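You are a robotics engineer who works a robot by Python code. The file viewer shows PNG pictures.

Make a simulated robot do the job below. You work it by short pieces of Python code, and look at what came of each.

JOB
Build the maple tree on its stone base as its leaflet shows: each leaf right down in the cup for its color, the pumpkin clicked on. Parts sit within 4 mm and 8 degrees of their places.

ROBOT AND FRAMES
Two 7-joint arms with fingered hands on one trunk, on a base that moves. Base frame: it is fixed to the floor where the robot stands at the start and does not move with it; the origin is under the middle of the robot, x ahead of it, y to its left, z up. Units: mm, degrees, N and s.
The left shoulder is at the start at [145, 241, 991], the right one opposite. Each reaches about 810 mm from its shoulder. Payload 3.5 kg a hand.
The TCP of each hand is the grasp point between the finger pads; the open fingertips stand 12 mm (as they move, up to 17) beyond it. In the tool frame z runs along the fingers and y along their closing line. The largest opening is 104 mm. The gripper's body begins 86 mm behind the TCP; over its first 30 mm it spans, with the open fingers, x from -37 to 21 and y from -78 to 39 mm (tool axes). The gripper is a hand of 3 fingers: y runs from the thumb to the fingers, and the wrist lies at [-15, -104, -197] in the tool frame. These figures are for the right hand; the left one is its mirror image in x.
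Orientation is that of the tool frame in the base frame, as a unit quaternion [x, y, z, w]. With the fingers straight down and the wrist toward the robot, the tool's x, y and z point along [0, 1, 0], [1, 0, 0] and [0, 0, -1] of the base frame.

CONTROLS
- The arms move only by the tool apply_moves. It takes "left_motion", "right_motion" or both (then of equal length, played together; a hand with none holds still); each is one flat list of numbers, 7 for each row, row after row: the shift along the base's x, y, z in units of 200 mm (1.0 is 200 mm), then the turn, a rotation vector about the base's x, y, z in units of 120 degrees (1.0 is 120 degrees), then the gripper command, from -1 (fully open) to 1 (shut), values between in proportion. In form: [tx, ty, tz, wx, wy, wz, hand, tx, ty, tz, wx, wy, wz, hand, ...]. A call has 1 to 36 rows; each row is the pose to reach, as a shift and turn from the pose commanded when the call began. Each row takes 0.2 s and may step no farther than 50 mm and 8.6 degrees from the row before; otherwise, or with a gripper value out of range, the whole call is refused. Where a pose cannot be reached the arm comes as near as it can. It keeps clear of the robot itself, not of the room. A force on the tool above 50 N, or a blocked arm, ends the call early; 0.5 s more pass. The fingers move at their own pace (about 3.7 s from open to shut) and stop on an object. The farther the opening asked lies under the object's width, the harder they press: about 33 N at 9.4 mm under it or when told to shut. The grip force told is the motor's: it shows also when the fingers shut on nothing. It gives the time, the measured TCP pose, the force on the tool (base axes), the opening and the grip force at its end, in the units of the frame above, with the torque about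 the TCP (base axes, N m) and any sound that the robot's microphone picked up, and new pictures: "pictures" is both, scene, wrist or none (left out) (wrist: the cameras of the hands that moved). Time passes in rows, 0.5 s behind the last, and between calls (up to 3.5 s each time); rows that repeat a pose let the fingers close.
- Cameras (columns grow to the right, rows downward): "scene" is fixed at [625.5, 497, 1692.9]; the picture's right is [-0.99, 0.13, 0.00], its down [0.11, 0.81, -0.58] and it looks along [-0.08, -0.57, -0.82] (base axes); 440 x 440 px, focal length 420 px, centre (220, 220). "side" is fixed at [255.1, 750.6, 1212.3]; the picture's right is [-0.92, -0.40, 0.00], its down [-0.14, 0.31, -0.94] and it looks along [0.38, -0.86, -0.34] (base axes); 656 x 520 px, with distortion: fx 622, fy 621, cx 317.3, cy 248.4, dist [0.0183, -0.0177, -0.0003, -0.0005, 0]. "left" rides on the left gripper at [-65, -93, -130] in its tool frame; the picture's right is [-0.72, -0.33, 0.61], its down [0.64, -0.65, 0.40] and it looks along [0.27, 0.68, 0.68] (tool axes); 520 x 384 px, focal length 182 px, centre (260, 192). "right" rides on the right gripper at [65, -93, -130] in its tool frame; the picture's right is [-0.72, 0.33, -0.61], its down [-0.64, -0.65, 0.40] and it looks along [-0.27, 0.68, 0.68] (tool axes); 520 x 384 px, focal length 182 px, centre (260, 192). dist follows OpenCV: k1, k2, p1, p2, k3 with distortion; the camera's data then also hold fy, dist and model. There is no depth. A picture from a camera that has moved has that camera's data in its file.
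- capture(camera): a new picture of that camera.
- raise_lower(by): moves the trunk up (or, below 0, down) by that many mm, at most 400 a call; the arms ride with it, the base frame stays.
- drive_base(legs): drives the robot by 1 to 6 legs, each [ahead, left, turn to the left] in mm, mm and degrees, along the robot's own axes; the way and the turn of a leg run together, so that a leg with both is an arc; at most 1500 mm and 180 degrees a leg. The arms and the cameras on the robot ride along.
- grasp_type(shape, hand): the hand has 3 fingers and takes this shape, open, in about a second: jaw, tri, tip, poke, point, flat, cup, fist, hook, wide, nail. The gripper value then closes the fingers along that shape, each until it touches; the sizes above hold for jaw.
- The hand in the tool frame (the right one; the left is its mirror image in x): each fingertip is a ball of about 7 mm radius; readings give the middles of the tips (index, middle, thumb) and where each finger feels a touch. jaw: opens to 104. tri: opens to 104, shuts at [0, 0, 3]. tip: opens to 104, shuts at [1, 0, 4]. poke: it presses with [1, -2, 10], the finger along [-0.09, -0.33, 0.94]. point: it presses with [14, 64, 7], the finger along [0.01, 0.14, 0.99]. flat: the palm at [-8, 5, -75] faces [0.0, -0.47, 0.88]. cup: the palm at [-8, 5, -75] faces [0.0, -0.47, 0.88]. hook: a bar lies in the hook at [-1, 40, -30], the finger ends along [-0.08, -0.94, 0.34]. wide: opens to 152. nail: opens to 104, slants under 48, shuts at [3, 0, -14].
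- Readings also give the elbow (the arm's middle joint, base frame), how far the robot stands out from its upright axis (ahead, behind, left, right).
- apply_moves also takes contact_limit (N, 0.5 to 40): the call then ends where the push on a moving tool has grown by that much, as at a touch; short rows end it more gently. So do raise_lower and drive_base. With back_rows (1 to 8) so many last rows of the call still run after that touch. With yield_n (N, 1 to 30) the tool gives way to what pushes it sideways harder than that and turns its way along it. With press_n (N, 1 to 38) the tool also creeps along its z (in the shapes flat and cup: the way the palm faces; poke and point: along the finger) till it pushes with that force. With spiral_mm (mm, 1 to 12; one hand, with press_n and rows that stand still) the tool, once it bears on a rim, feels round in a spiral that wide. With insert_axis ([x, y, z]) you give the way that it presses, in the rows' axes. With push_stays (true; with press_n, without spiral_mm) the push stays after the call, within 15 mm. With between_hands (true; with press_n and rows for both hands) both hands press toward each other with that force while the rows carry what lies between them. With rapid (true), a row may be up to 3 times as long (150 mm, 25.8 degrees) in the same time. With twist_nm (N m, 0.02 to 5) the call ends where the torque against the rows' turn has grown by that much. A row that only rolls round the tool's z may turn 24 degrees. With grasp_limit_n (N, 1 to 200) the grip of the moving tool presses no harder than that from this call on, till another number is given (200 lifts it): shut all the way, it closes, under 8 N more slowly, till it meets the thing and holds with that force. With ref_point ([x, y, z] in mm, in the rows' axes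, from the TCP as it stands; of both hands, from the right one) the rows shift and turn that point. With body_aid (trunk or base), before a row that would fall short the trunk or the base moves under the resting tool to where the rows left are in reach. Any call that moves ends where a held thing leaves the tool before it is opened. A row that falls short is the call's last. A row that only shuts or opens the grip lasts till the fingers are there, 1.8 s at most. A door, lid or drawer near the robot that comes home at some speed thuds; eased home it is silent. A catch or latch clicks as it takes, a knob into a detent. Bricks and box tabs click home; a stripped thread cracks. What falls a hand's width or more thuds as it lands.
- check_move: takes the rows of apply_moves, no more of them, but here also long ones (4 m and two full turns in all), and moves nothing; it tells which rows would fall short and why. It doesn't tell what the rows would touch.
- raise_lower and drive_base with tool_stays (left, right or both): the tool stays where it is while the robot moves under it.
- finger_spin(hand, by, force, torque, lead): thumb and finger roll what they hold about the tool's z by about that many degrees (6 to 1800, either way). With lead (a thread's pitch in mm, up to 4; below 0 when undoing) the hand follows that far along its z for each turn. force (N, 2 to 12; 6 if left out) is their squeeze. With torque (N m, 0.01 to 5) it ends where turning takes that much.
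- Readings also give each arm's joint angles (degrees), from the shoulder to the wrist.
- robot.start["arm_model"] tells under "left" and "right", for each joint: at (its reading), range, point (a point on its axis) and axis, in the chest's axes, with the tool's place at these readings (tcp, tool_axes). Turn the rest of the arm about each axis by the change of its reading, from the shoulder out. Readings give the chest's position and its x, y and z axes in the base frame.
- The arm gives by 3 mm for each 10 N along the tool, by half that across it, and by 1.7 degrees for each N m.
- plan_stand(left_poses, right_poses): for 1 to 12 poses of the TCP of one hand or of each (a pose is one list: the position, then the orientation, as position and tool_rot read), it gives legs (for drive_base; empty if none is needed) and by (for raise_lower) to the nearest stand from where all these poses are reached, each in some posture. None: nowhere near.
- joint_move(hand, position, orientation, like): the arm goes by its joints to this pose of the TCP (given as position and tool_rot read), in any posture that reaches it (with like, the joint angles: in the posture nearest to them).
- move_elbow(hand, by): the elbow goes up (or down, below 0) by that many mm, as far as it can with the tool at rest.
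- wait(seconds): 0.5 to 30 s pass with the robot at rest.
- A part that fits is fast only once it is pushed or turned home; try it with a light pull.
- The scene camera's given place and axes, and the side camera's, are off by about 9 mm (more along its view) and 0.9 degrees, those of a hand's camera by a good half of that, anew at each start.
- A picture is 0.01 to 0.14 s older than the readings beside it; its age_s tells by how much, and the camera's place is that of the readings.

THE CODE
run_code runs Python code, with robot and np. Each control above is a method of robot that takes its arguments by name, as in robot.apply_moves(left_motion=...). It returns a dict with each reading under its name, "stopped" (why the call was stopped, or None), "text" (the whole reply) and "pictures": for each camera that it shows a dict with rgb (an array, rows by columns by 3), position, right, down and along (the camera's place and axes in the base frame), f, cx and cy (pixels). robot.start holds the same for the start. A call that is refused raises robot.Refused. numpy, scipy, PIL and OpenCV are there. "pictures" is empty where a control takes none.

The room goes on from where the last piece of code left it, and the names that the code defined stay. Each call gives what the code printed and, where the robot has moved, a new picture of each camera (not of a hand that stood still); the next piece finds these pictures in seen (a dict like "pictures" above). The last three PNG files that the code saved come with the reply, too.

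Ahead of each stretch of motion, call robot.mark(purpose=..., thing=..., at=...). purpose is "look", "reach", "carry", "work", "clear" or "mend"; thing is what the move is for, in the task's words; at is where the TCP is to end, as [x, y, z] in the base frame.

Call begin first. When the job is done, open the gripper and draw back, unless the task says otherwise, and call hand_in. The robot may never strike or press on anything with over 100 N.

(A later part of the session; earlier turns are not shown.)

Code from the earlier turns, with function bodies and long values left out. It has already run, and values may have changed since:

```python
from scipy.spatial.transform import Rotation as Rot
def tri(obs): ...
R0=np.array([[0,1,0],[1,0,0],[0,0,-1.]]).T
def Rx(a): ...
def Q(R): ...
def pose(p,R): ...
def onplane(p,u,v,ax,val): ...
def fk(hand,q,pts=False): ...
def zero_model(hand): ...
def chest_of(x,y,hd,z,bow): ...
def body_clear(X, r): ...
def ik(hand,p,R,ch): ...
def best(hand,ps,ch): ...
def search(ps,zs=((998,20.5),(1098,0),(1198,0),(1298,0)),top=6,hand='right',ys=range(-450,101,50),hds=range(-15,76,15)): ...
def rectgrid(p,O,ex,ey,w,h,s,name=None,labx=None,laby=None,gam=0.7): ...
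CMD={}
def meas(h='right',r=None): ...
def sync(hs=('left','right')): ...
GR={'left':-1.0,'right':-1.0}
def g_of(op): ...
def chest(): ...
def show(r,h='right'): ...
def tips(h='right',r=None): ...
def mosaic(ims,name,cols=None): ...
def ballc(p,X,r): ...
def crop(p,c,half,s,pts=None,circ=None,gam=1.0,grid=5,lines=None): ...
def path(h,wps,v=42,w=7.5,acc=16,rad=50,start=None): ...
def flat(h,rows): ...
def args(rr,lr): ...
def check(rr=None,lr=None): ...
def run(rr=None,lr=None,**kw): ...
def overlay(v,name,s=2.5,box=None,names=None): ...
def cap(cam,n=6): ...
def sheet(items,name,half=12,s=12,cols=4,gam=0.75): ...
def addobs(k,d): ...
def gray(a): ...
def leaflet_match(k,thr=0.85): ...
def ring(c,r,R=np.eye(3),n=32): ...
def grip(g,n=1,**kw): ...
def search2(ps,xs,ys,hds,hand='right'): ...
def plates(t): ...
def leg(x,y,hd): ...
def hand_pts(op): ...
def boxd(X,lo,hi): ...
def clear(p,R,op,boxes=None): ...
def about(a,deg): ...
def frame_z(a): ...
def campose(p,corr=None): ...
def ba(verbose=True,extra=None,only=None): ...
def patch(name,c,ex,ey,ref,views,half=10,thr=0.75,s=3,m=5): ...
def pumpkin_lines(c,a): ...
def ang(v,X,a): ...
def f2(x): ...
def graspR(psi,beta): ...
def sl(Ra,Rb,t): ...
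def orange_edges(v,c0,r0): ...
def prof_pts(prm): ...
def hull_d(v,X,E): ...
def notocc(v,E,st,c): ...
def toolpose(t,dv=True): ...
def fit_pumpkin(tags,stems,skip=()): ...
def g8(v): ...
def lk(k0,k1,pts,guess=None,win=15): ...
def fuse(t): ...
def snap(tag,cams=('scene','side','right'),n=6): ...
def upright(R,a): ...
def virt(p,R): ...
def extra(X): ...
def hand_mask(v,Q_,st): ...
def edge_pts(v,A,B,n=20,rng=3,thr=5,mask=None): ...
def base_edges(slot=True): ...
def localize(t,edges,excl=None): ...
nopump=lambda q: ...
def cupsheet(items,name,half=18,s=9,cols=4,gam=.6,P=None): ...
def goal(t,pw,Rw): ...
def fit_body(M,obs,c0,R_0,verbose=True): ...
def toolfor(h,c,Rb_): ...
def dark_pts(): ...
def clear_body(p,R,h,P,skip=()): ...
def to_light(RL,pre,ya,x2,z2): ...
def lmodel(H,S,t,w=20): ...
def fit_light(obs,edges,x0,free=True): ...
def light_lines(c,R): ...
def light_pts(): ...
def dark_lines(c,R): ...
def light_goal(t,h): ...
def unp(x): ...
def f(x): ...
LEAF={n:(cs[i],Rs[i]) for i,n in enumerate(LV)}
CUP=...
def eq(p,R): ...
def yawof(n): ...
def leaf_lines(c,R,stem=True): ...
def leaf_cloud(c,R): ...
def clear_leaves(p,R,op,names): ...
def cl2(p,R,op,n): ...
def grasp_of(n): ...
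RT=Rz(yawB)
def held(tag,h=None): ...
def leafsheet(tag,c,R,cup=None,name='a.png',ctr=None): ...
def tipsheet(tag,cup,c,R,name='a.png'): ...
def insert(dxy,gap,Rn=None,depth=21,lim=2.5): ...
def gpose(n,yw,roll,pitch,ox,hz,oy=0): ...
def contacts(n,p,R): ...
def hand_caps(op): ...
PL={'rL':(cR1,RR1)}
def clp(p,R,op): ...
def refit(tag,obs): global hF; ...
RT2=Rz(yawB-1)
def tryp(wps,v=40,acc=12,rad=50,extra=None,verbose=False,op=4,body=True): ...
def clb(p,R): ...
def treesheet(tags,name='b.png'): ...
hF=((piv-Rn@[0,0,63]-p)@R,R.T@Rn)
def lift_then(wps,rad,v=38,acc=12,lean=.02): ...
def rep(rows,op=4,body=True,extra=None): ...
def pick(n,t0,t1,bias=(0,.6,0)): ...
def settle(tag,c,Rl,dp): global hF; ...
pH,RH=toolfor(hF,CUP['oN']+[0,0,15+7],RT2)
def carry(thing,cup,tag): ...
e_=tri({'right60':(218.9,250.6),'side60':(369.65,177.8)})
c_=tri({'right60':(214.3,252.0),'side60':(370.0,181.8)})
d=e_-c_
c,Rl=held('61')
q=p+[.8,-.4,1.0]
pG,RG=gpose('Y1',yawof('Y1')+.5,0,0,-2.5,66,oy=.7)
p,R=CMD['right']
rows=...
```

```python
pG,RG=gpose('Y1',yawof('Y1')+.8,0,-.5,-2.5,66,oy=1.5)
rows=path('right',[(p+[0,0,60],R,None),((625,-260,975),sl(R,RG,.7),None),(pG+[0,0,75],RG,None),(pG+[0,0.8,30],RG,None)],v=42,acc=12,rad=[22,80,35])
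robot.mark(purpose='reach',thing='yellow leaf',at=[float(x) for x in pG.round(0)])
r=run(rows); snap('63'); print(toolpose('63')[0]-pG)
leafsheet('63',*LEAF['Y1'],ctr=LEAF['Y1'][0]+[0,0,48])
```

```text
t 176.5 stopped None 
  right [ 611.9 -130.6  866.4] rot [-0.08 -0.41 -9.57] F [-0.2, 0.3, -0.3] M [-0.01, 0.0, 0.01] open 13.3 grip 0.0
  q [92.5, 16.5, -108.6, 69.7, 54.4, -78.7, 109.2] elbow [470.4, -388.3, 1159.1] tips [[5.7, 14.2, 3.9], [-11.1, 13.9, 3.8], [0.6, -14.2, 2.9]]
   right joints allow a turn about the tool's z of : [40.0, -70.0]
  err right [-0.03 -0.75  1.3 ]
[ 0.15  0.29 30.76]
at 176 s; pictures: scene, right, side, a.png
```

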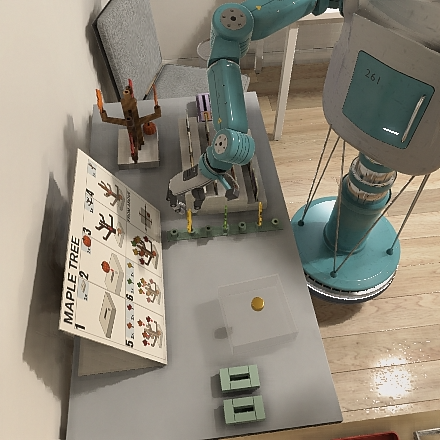

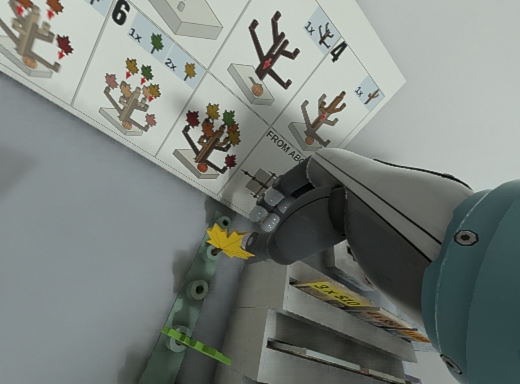

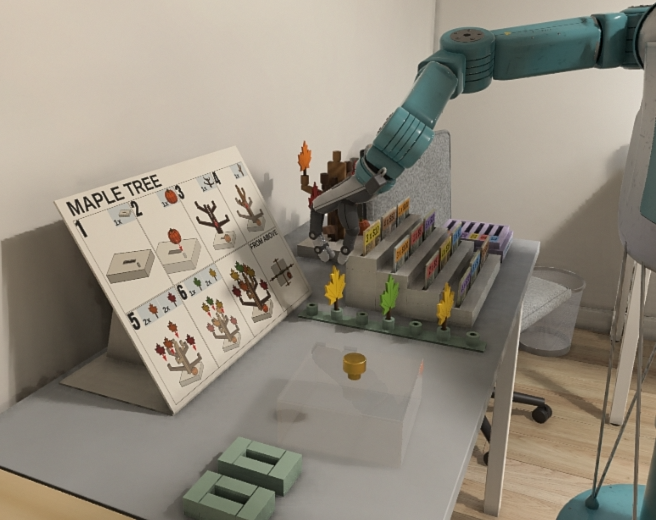

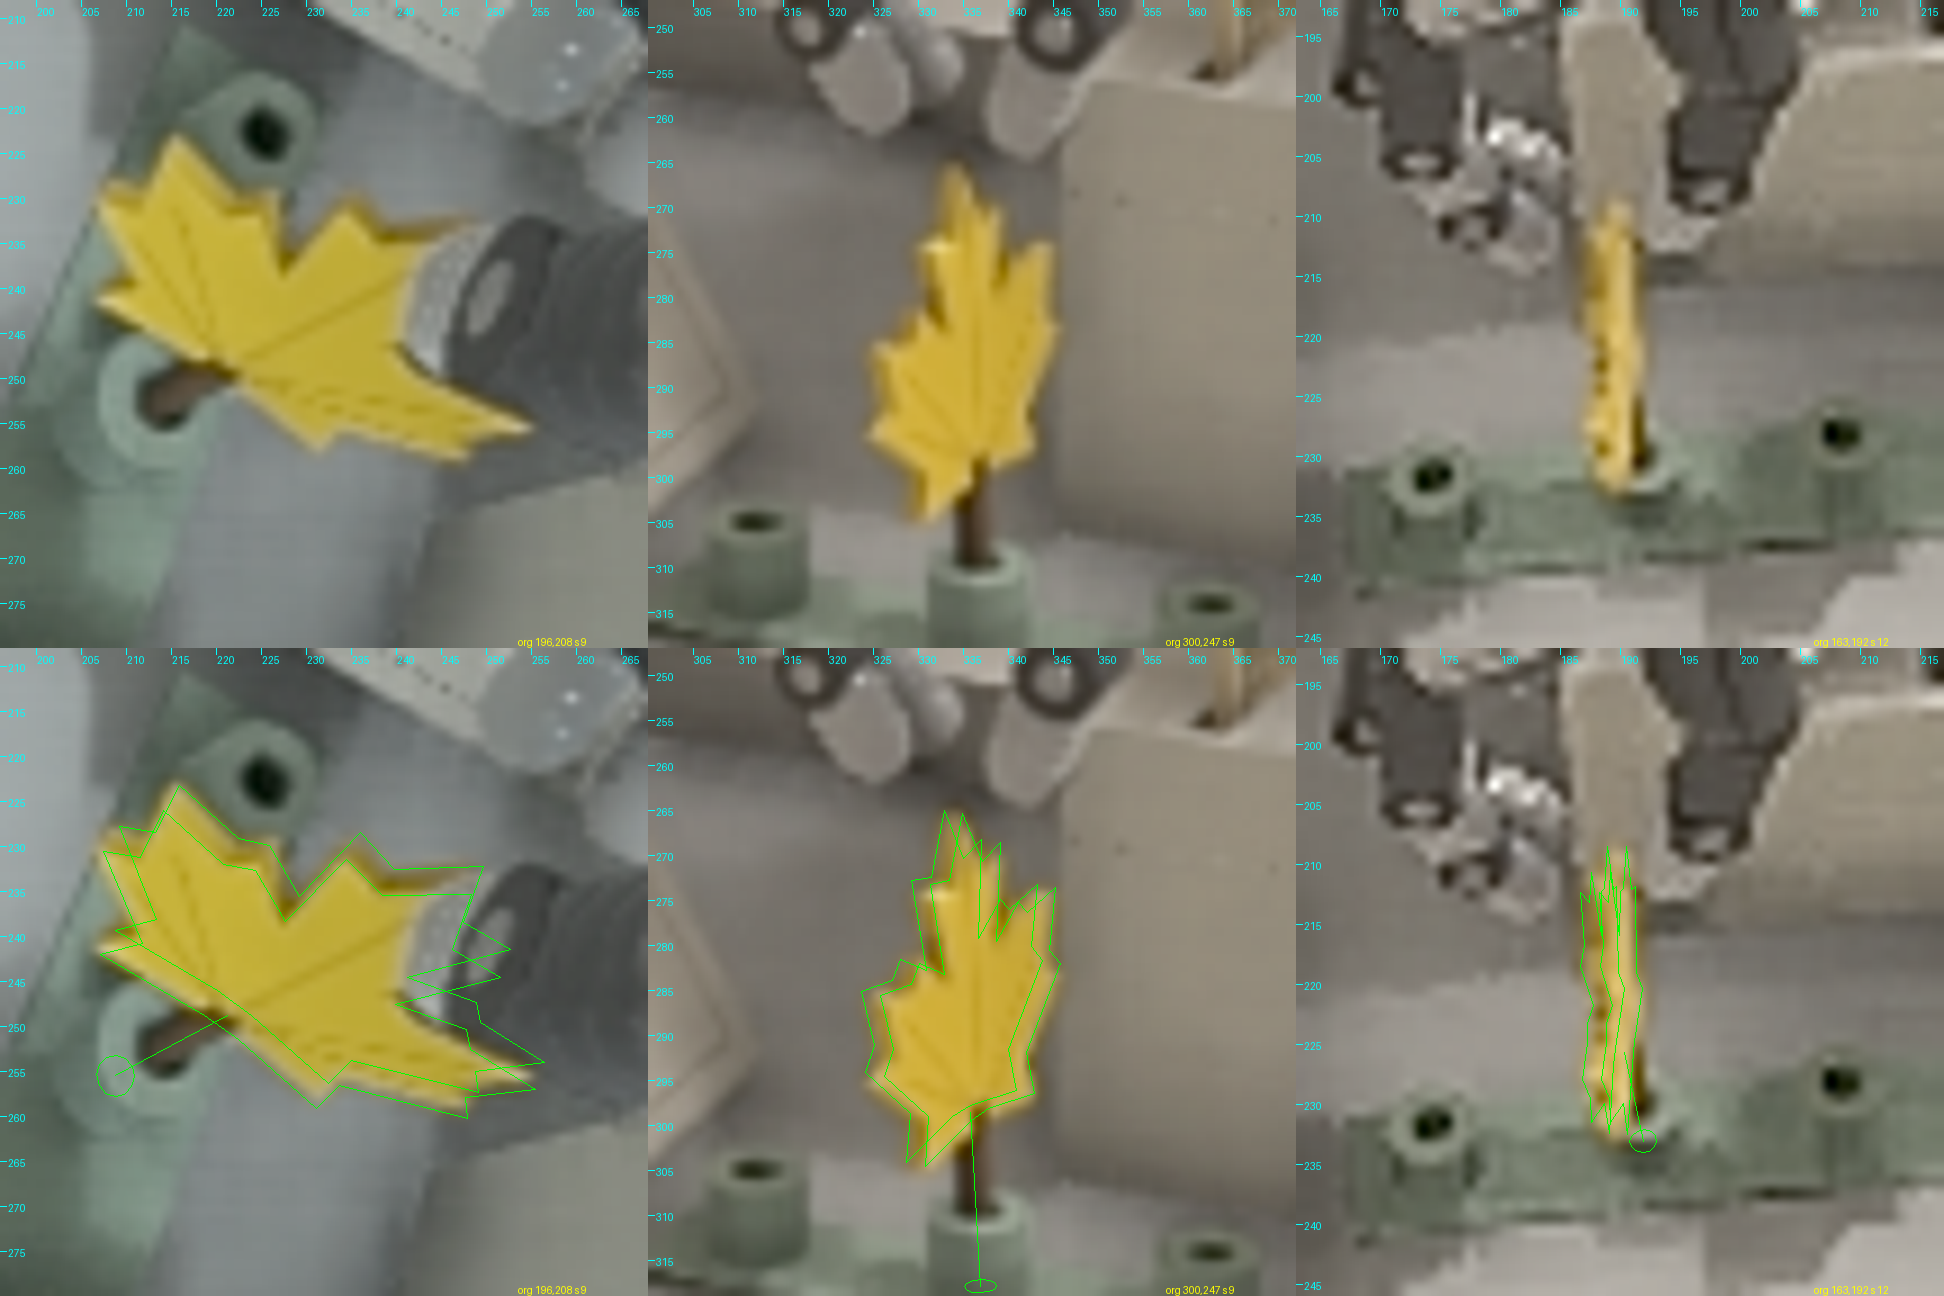

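```python
pick('Y1','63','64',bias=(-.2,.4,-.2))
```

```text
t 177.5 stopped None 
  right [ 611.9 -131.8  835.4] rot [-0.08 -0.41 -9.57] F [0.0, -0.3, -0.3] M [0.01, 0.03, 0.01] open 13.3 grip 0.0
  q [88.8, 15.0, -109.1, 66.1, 52.1, -76.2, 109.8] elbow [466.1, -384.0, 1138.7] tips [[5.7, 14.2, 3.9], [-11.1, 13.9, 3.8], [0.6, -14.2, 2.9]]
   right joints allow a turn about the tool's z of : [30.0, -70.0]
  err right [ 0.33 -2.06  0.88]
[-0.03 -1.15  0.3 ]
t 178.9 stopped None 
  right [ 611.9 -131.9  835.5] rot [-0.08 -0.41 -9.57] F [0.6, -0.1, 0.8] M [-0.01, -0.01, -0.01] open 0.0 grip 8.4
  q [88.8, 15.1, -109.1, 66.1, 52.1, -76.2, 109.9] elbow [462.3, -384.0, 1140.4] tips [[6.1, 8.5, 4.4], [-10.7, 8.2, 4.1], [-0.7, -5.4, 2.4]]
   left_mean force : [-0.26, 0.02, 0.03]
   right_mean force : [-0.16, -0.03, 0.42]
   right_touch : [[6.2, 3.0, 3.8], [-11.2, 2.3, 4.1], [0.2, -1.5, 4.1]]
   right joints allow a turn about the tool's z of : [30.0, -70.0]
  err right [ 0.33 -2.16  0.98]
[-0.42 -0.61 -0.18] [2.8, 1.8, 7.2]
at 179 s; pictures: scene, right, side, a.png
```

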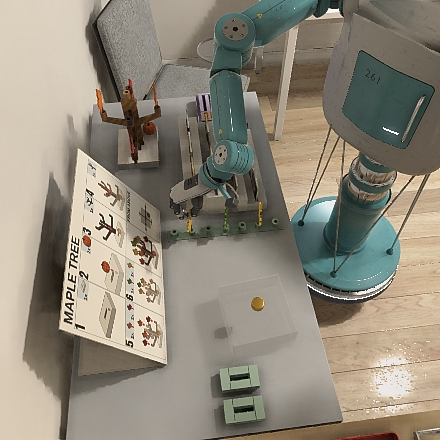

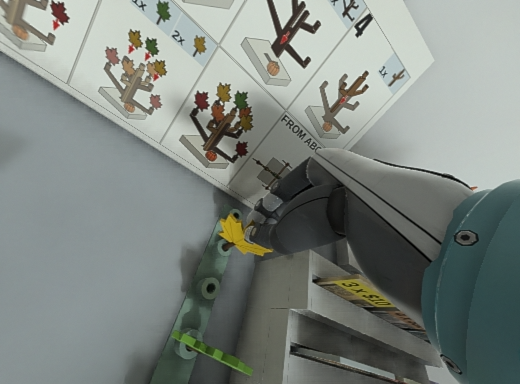

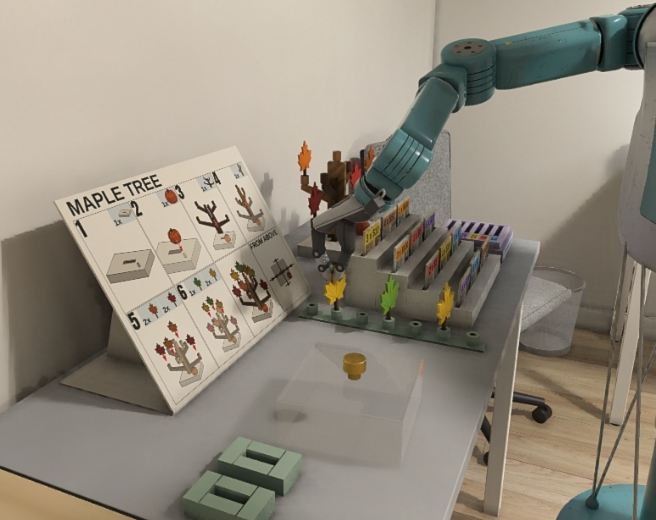

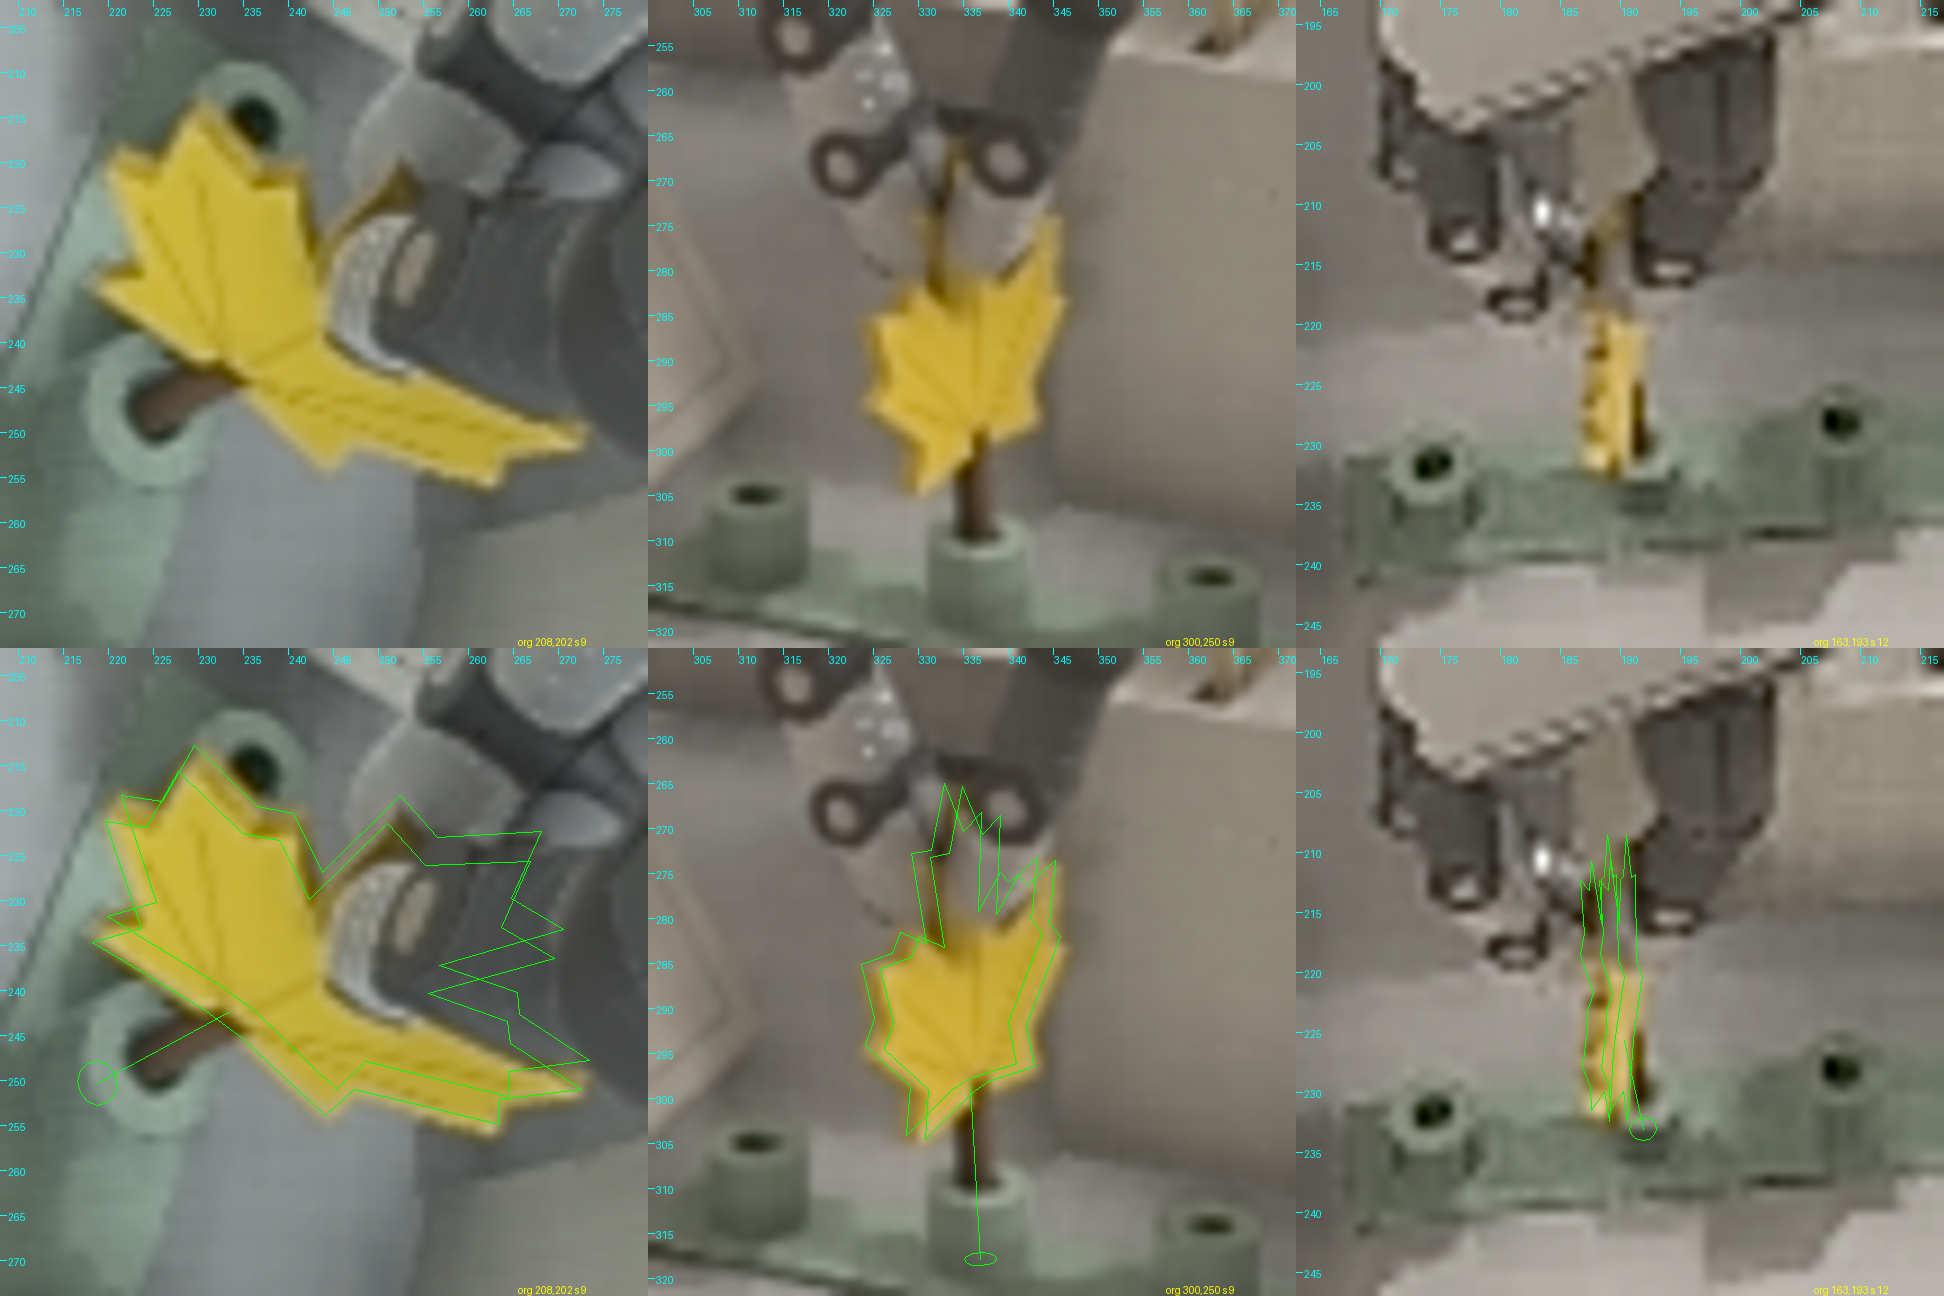

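```python
c,Rl=refit('64',{'right':{'A':(229.3,215.0),'B':(219.6,221.0),'C':(218.1,234.0),'A2':(272.8,251.5),'B2':(263.0,256.3),'C2':(244.6,254.4),'o':(225.2,248.0)},'side':{'tip':(334.0,265.0),'o':(336.2,309.3)}})
settle('64',c,Rl,-0.5)
pH,RH=toolfor(hF,CUP['yR']+[0,0,15+7],RT2); print(pH,Rot.from_matrix(RH@R0.T).as_euler('ZYX',degrees=True))
p,R=CMD['right']
rows=lift_then([(p+[5,0,140],R,None),((700,-370,1085),sl(R,RH,.8),None),(pH+[0,-2,66],RH,None),(pH,RH,None)],rad=[40,80,30],lean=0.045)
rep(rows+[(pH-[0,0,26],RH,1.0)])
```

```text
body [ 607.73 -133.16  769.99] euler zyx [-12.01   3.8   -0.64] res [-0.7 -0.   0.5 -0.2  0.6  0.4  0.   0.2  0.3 -0.5 -0.4  0.1 -0.4 -0.5  0.1  0.1  0.7  0.1]
[ 736.74 -526.39 1023.75] [ 0.68 -3.77  0.47]
[ 612. -130.  838.] (-7.7, 'leaves', 4) (177.4, 'rL') ((-6.0, 'leaves'), (211.0, 'rL'))
[ 612. -130.  844.] (-7.5, 'leaves', 6) (177.9, 'rL') ((-6.0, 'leaves'), (209.1, 'rL'))
[ 612. -130.  852.] (-7.5, 'leaves', 6) (179.0, 'rL') ((-6.0, 'leaves'), (206.7, 'rL'))
[ 613. -130.  863.] (2.1, 'leaves', 3) (178.8, 'rL') ((-6.0, 'leaves'), (204.0, 'rL'))
[ 614. -130.  882.] (21.4, 'leaves', 3) (178.9, 'rL') ((-6.0, 'leaves'), (200.5, 'rL'))
[ 615. -130.  912.] (51.8, 'leaves', 3) (182.1, 'rL') ((-6.0, 'leaves'), (198.9, 'rL'))
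[ 616. -131.  950.] (79.4, 'note3', 3) (190.9, 'rL') ((14.2, 'leaves'), (198.2, 'rL'))
[ 623. -149.  981.] (97.7, 'note3', 3) (188.3, 'rL') ((45.6, 'leaves'), (185.2, 'rL'))
[ 634. -181.  998.] (106.7, 'note3', 6) (170.4, 'rL') ((48.0, 'note3'), (161.1, 'rL'))
[ 646. -214. 1013.] (118.3, 'leaflet4', 5) (152.8, 'rL') ((64.5, 'note3'), (137.0, 'rL'))
[ 657. -247. 1028.] (124.4, 'leaflet5', 5) (139.8, 'rL') ((83.3, 'note3'), (112.3, 'rL'))
[ 668. -279. 1043.] (133.9, 'leaflet4', 1) (129.4, 'rL') ((102.3, 'note3'), (94.5, 'rL'))
[ 680. -312. 1058.] (132.0, 'dtop', 3) (127.9, 'rL') ((91.1, 'dtop'), (80.8, 'rL'))
[ 691. -346. 1071.] (128.5, 'ltop', 3) (122.4, 'oN') ((70.3, 'dtop'), (75.6, 'rL'))
[ 701. -381. 1080.] (113.6, 'ltop', 3) (112.0, 'oN') ((62.4, 'dtop'), (67.2, 'oN'))
[ 711. -417. 1085.] (105.7, 'ltop', 3) (100.7, 'oN') ((41.3, 'ltop'), (58.0, 'oN'))
[ 719. -454. 1088.] (105.5, 'ltop', 3) (97.3, 'oN') ((29.9, 'ltop'), (56.4, 'oN'))
[ 728. -491. 1089.] (107.9, 'ltop', 0) (105.8, 'oN') ((36.3, 'ltop'), (70.3, 'oN'))
[ 736. -524. 1078.] (106.4, 'ltop', 0) (114.3, 'oF') ((53.9, 'ltop'), (81.9, 'rR'))
[ 737. -527. 1049.] (82.0, 'ltop', 0) (96.1, 'oF') ((25.0, 'dtop'), (56.0, 'rR'))
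[ 737. -527. 1030.] (67.0, 'ltop', 0) (85.2, 'oF') ((6.6, 'dtop'), (43.3, 'rR'))
[ 737. -526. 1024.] (62.1, 'ltop', 0) (81.6, 'oF') ((0.1, 'dtop'), (38.1, 'rR'))
[ 737. -526.  998.] (46.6, 'ltop', 0) (67.3, 'rR') ((-6.0, 'dtop'), (19.0, 'rR'))
23 every row is in reach
at 179 s; pictures: scene, side
```

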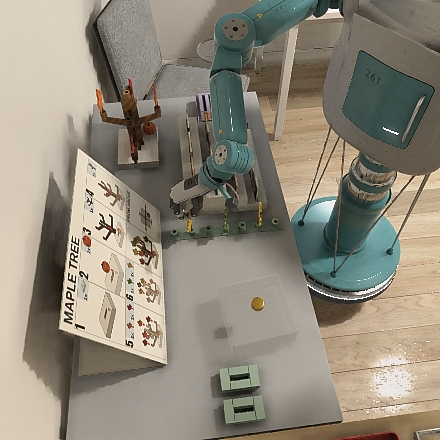

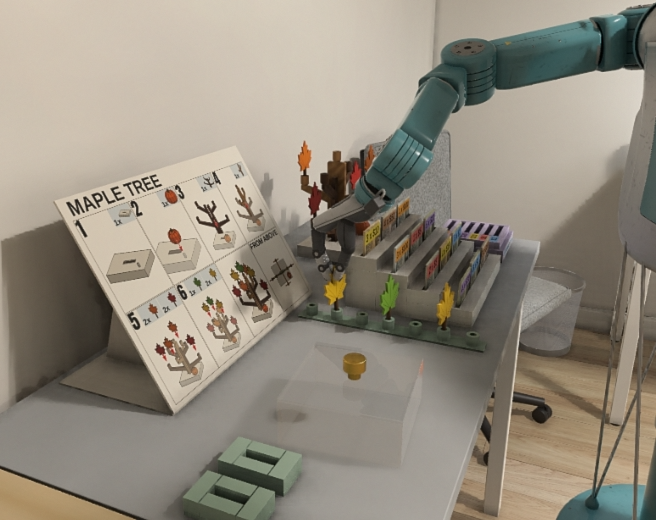

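```python
carry('yellow leaf','yR','65')
```

```text
t 183.8 stopped None 
  right [ 736.3 -528.  1025.1] rot [ 0.73 -3.81  0.49] F [0.5, 0.9, 1.1] M [0.05, -0.01, 0.0] open 0.0 grip 8.1
  q [114.0, 86.5, -103.5, 97.7, 60.5, -64.6, 52.5] elbow [408.0, -726.4, 1203.3] tips [[6.1, 8.5, 4.4], [-10.7, 8.2, 4.1], [0.3, -7.4, 3.3]]
   right_touch : [[6.3, 3.2, 4.1], [-9.8, 1.6, 2.8], [-0.3, -0.8, 3.8]]
   right joints allow a turn about the tool's z of : [120.0, -100.0]
  err right [-0.44 -1.61  1.35]
[-0.44 -1.54  7.86] [-1.87 -0.08  0.15]
right cup [215.1 251.1] end [218.8 250.5]
side cup [348.4 161.7] end [348.8 158. ]
scene cup [128.9  87.3] end [128.6  84.6]
at 184 s; pictures: scene, right, side, a.png, b.png
```

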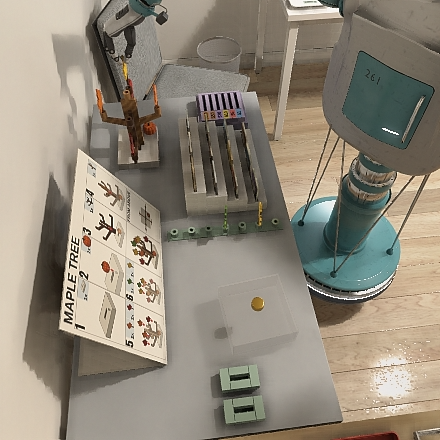

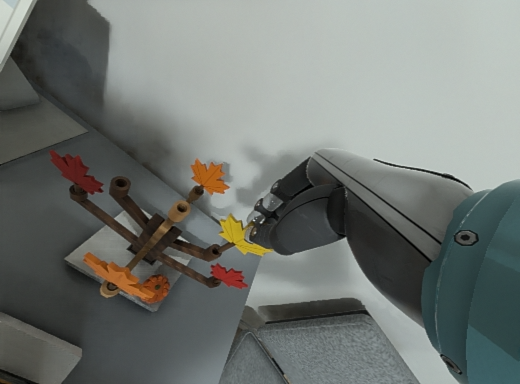

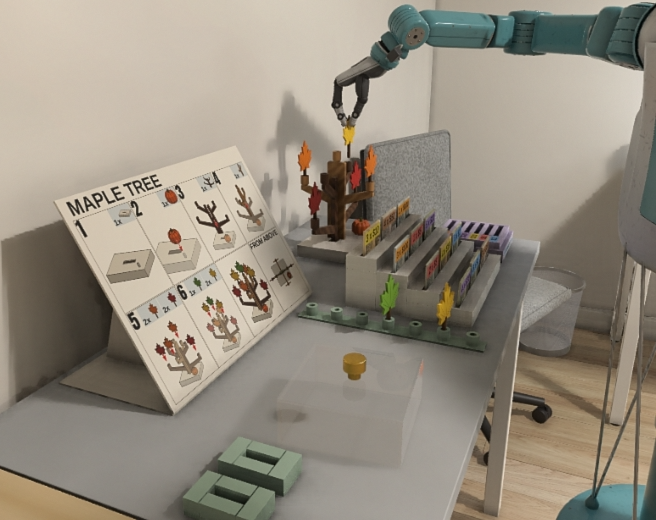

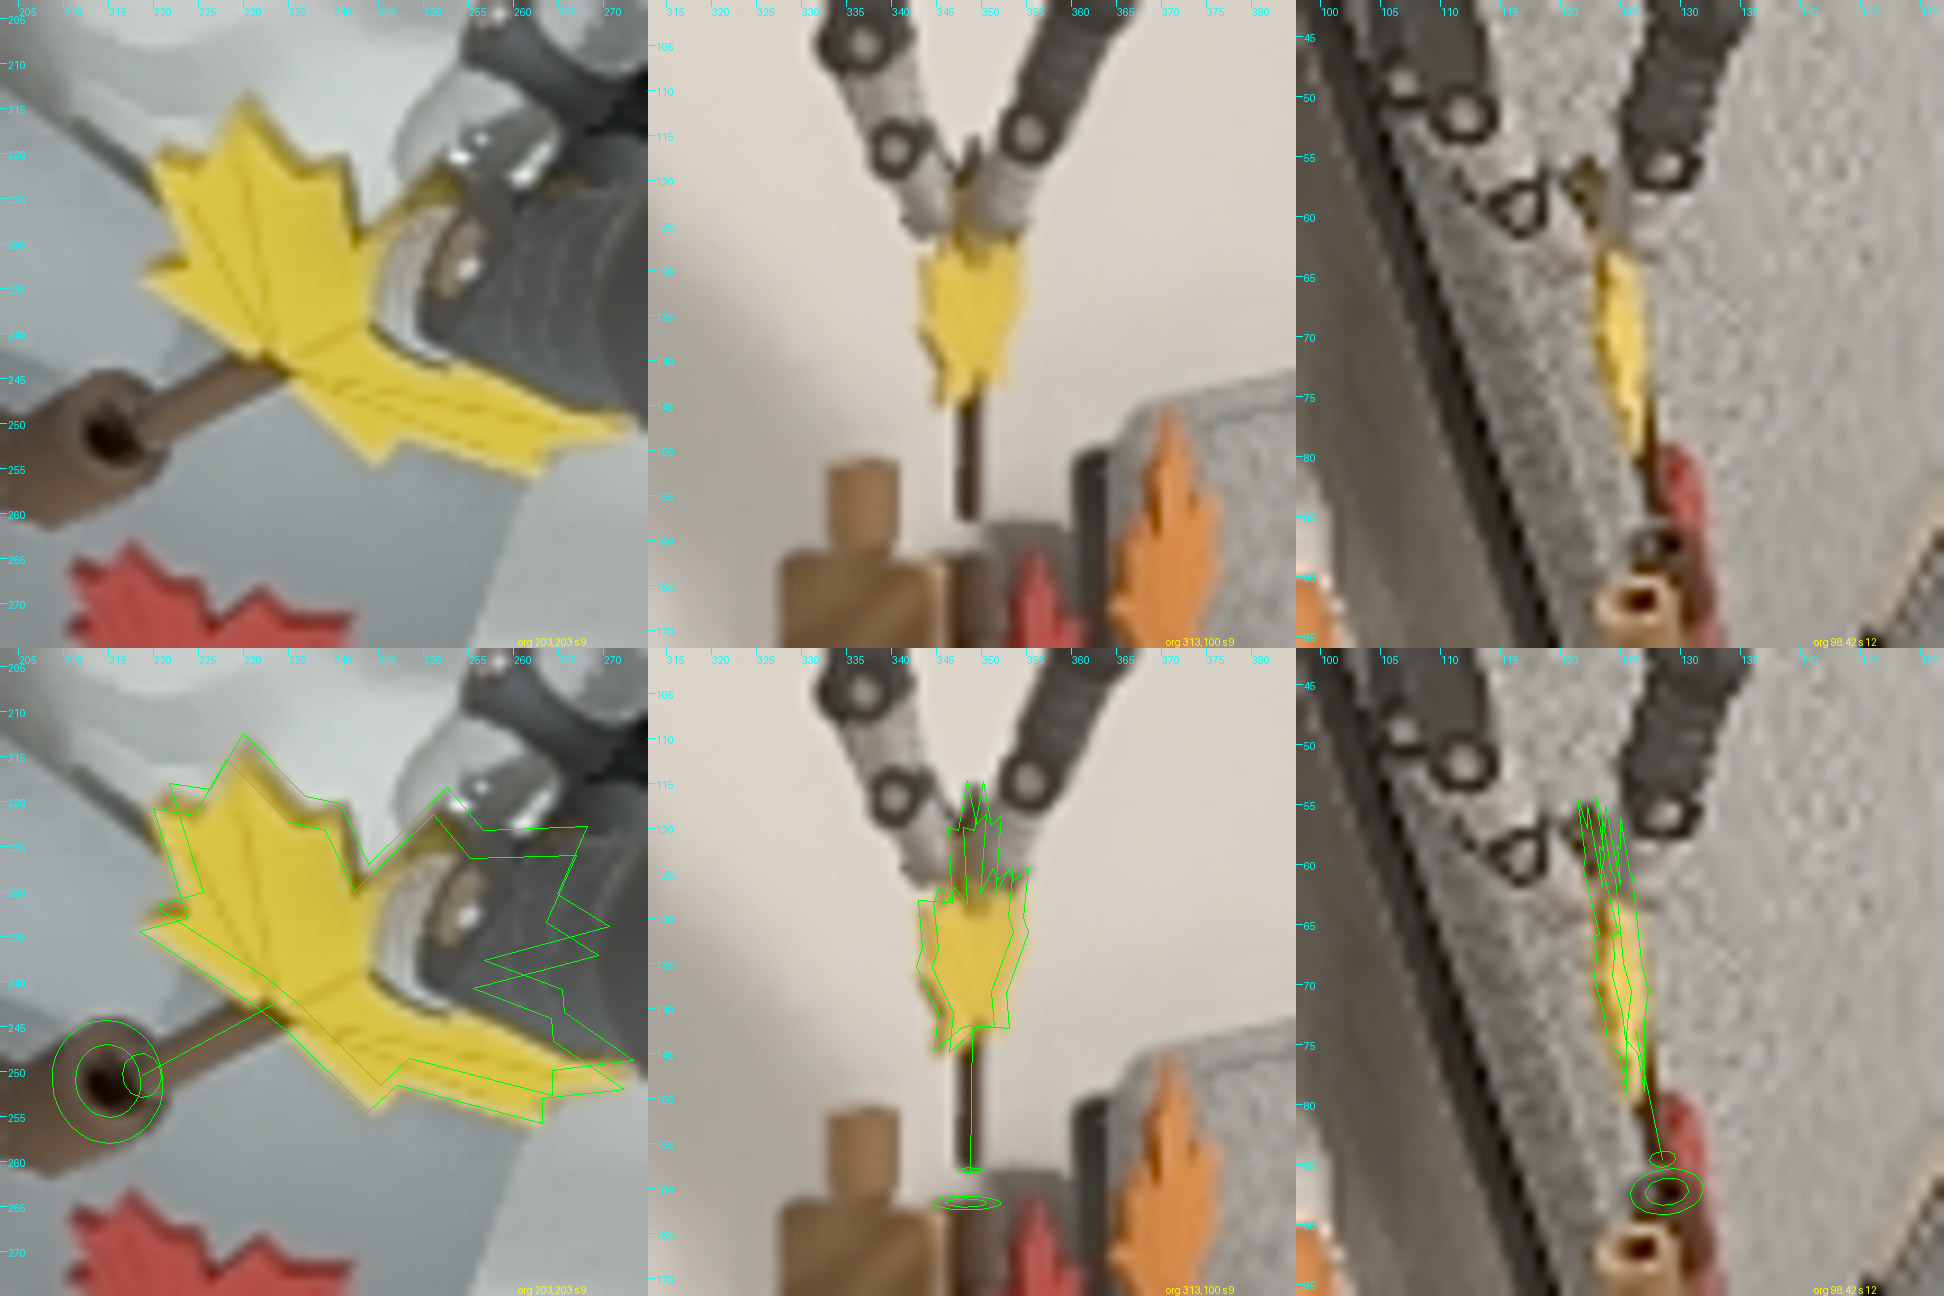

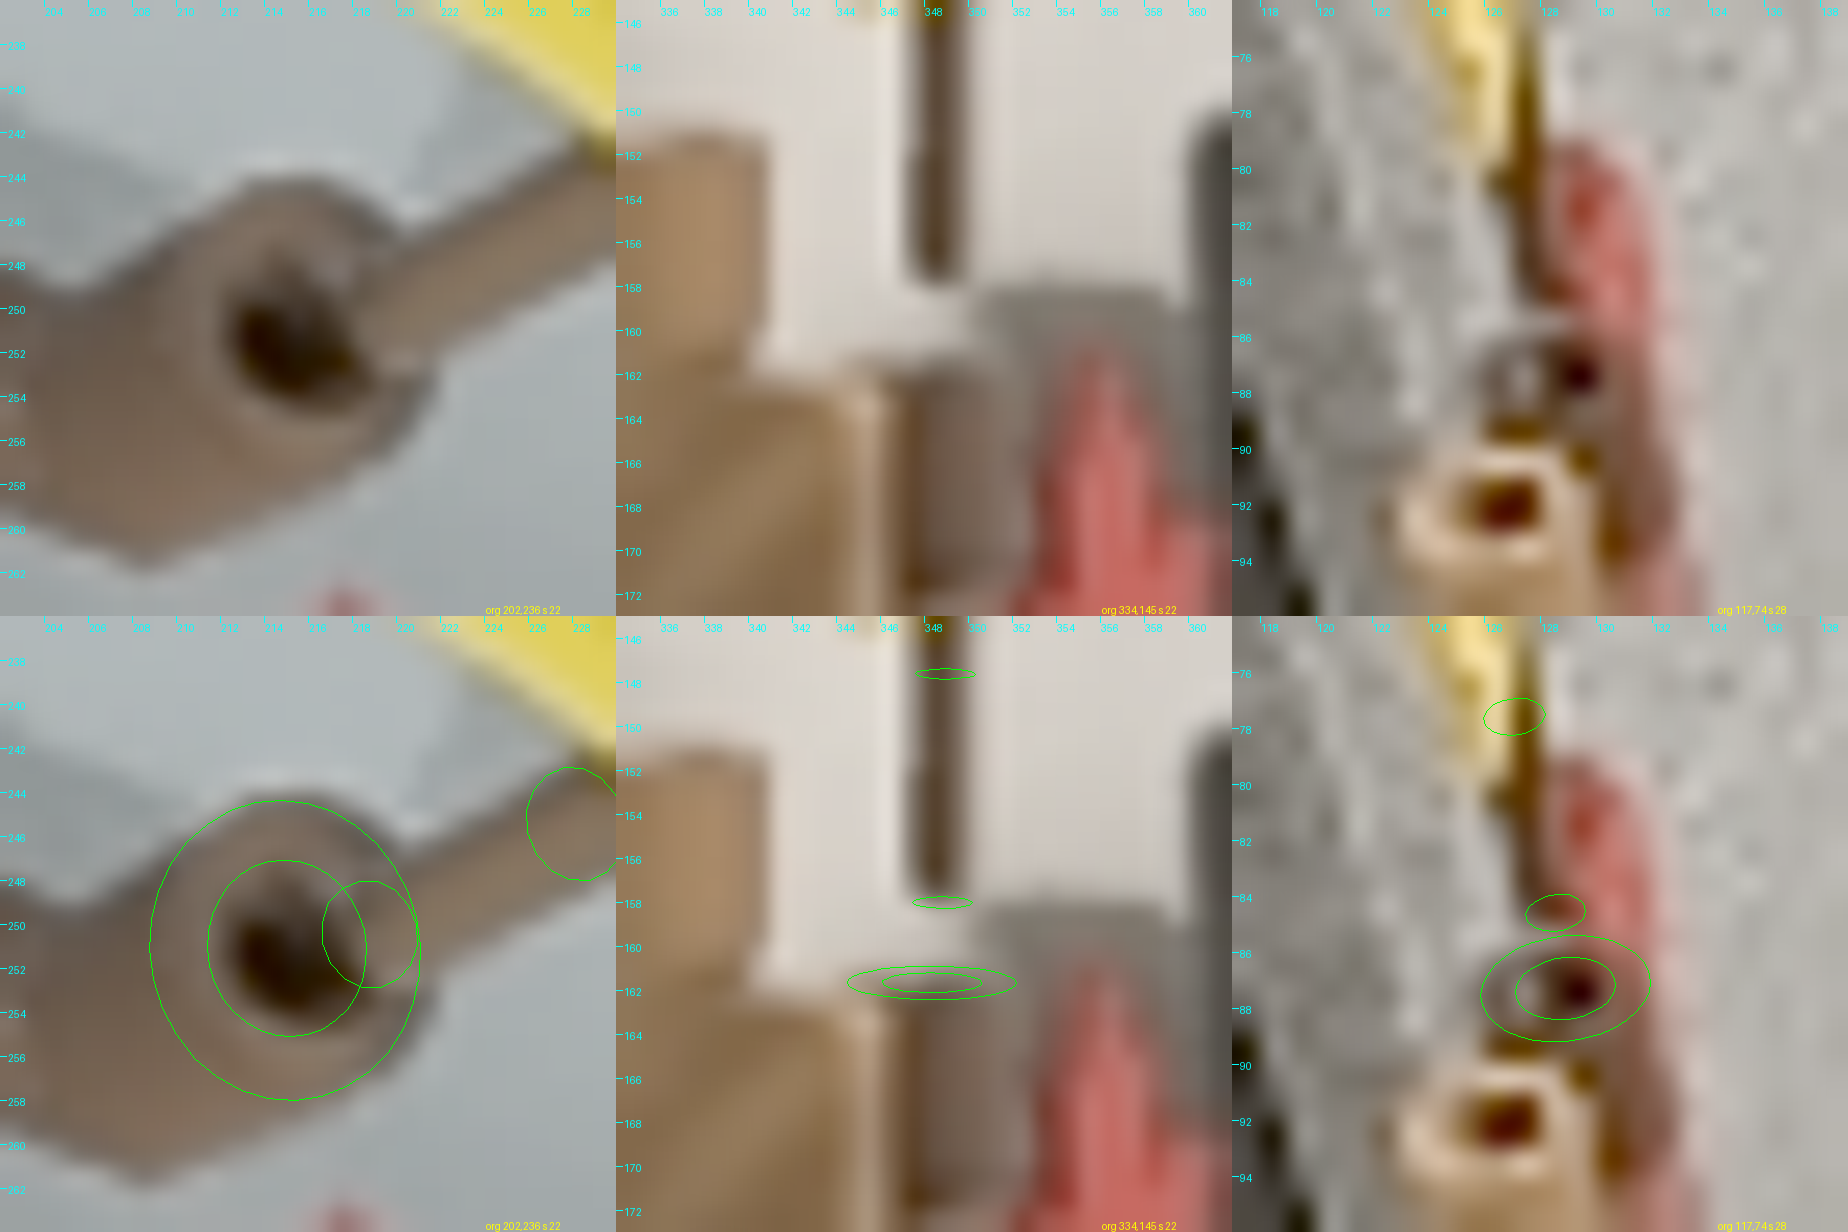

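```python
def put(cup,t0,t1,eW,eS,cW,cS,W,tipS,gain=.75,depth=17.5):
    e_=tri({'right'+t0:eW,'side'+t0:eS}); c_=tri({'right'+t0:cW,'side'+t0:cS}); d=e_-c_; print(e_,c_,d)
    refit(t0,{'right':dict(W,end=eW),'side':{'tip':tipS,'end':eS}})
    assert np.hypot(d[0],d[1])<3.2
    insert(-gain*d[:2],d[2],depth=depth)
    snap(t1); c,Rl=held(t1); print(c-CUP[cup],Rot.from_matrix(Rl).as_euler('ZYX',degrees=True))
    leafsheet(t1,c,Rl,cup); treesheet([t0,t1])
put('yR','65','66',(219.5,250.3),(348.55,157.8),(215.6,250.8),(348.3,161.7),{'A':(229.3,215.6),'B':(219.4,221.2),'C':(218.2,234.4),'A2':(272.8,251.8),'B2':(262.6,256.3),'C2':(244.8,254.8)},(349.2,114.8))
```

```text
[ 737.95 -530.44  944.27] [ 738.19 -528.81  935.99] [-0.24 -1.63  8.28]
body [ 737.3  -530.28  959.14] euler zyx [-1.81 -0.5  -0.  ] res [-0.9 -0.1  0.7 -0.1  0.6  0.1 -0.1  0.3  0.7 -0.4 -0.4 -0.4 -0.3  0.2  0.4  0.2  0.3  0.1]
end tri [ 737.95 -530.44  944.27] fit [ 737.43 -530.28  944.14]
t 185.7 stopped None 
  right [ 736.1 -526.   998.1] rot [ 0.73 -3.81  0.49] F [-0.1, -0.3, -0.1] M [0.0, -0.04, 0.02] open 0.0 grip 7.5
  q [110.8, 86.4, -104.9, 98.0, 58.4, -60.9, 55.4] elbow [410.3, -729.4, 1197.2] tips [[6.1, 8.5, 4.4], [-10.7, 8.2, 4.1], [0.3, -7.4, 3.3]]
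   right_touch : [[6.1, 3.1, 3.9], [-9.7, 1.7, 3.2], [0.0, -1.1, 4.5]]
   right joints allow a turn about the tool's z of : [120.0, -100.0]
  err right [-0.83 -0.84  0.12]
[ 0.04  0.81 -3.97] [-1.82 -0.44 -0.01]
at 186 s; pictures: scene, right, side, a.png, b.png
```

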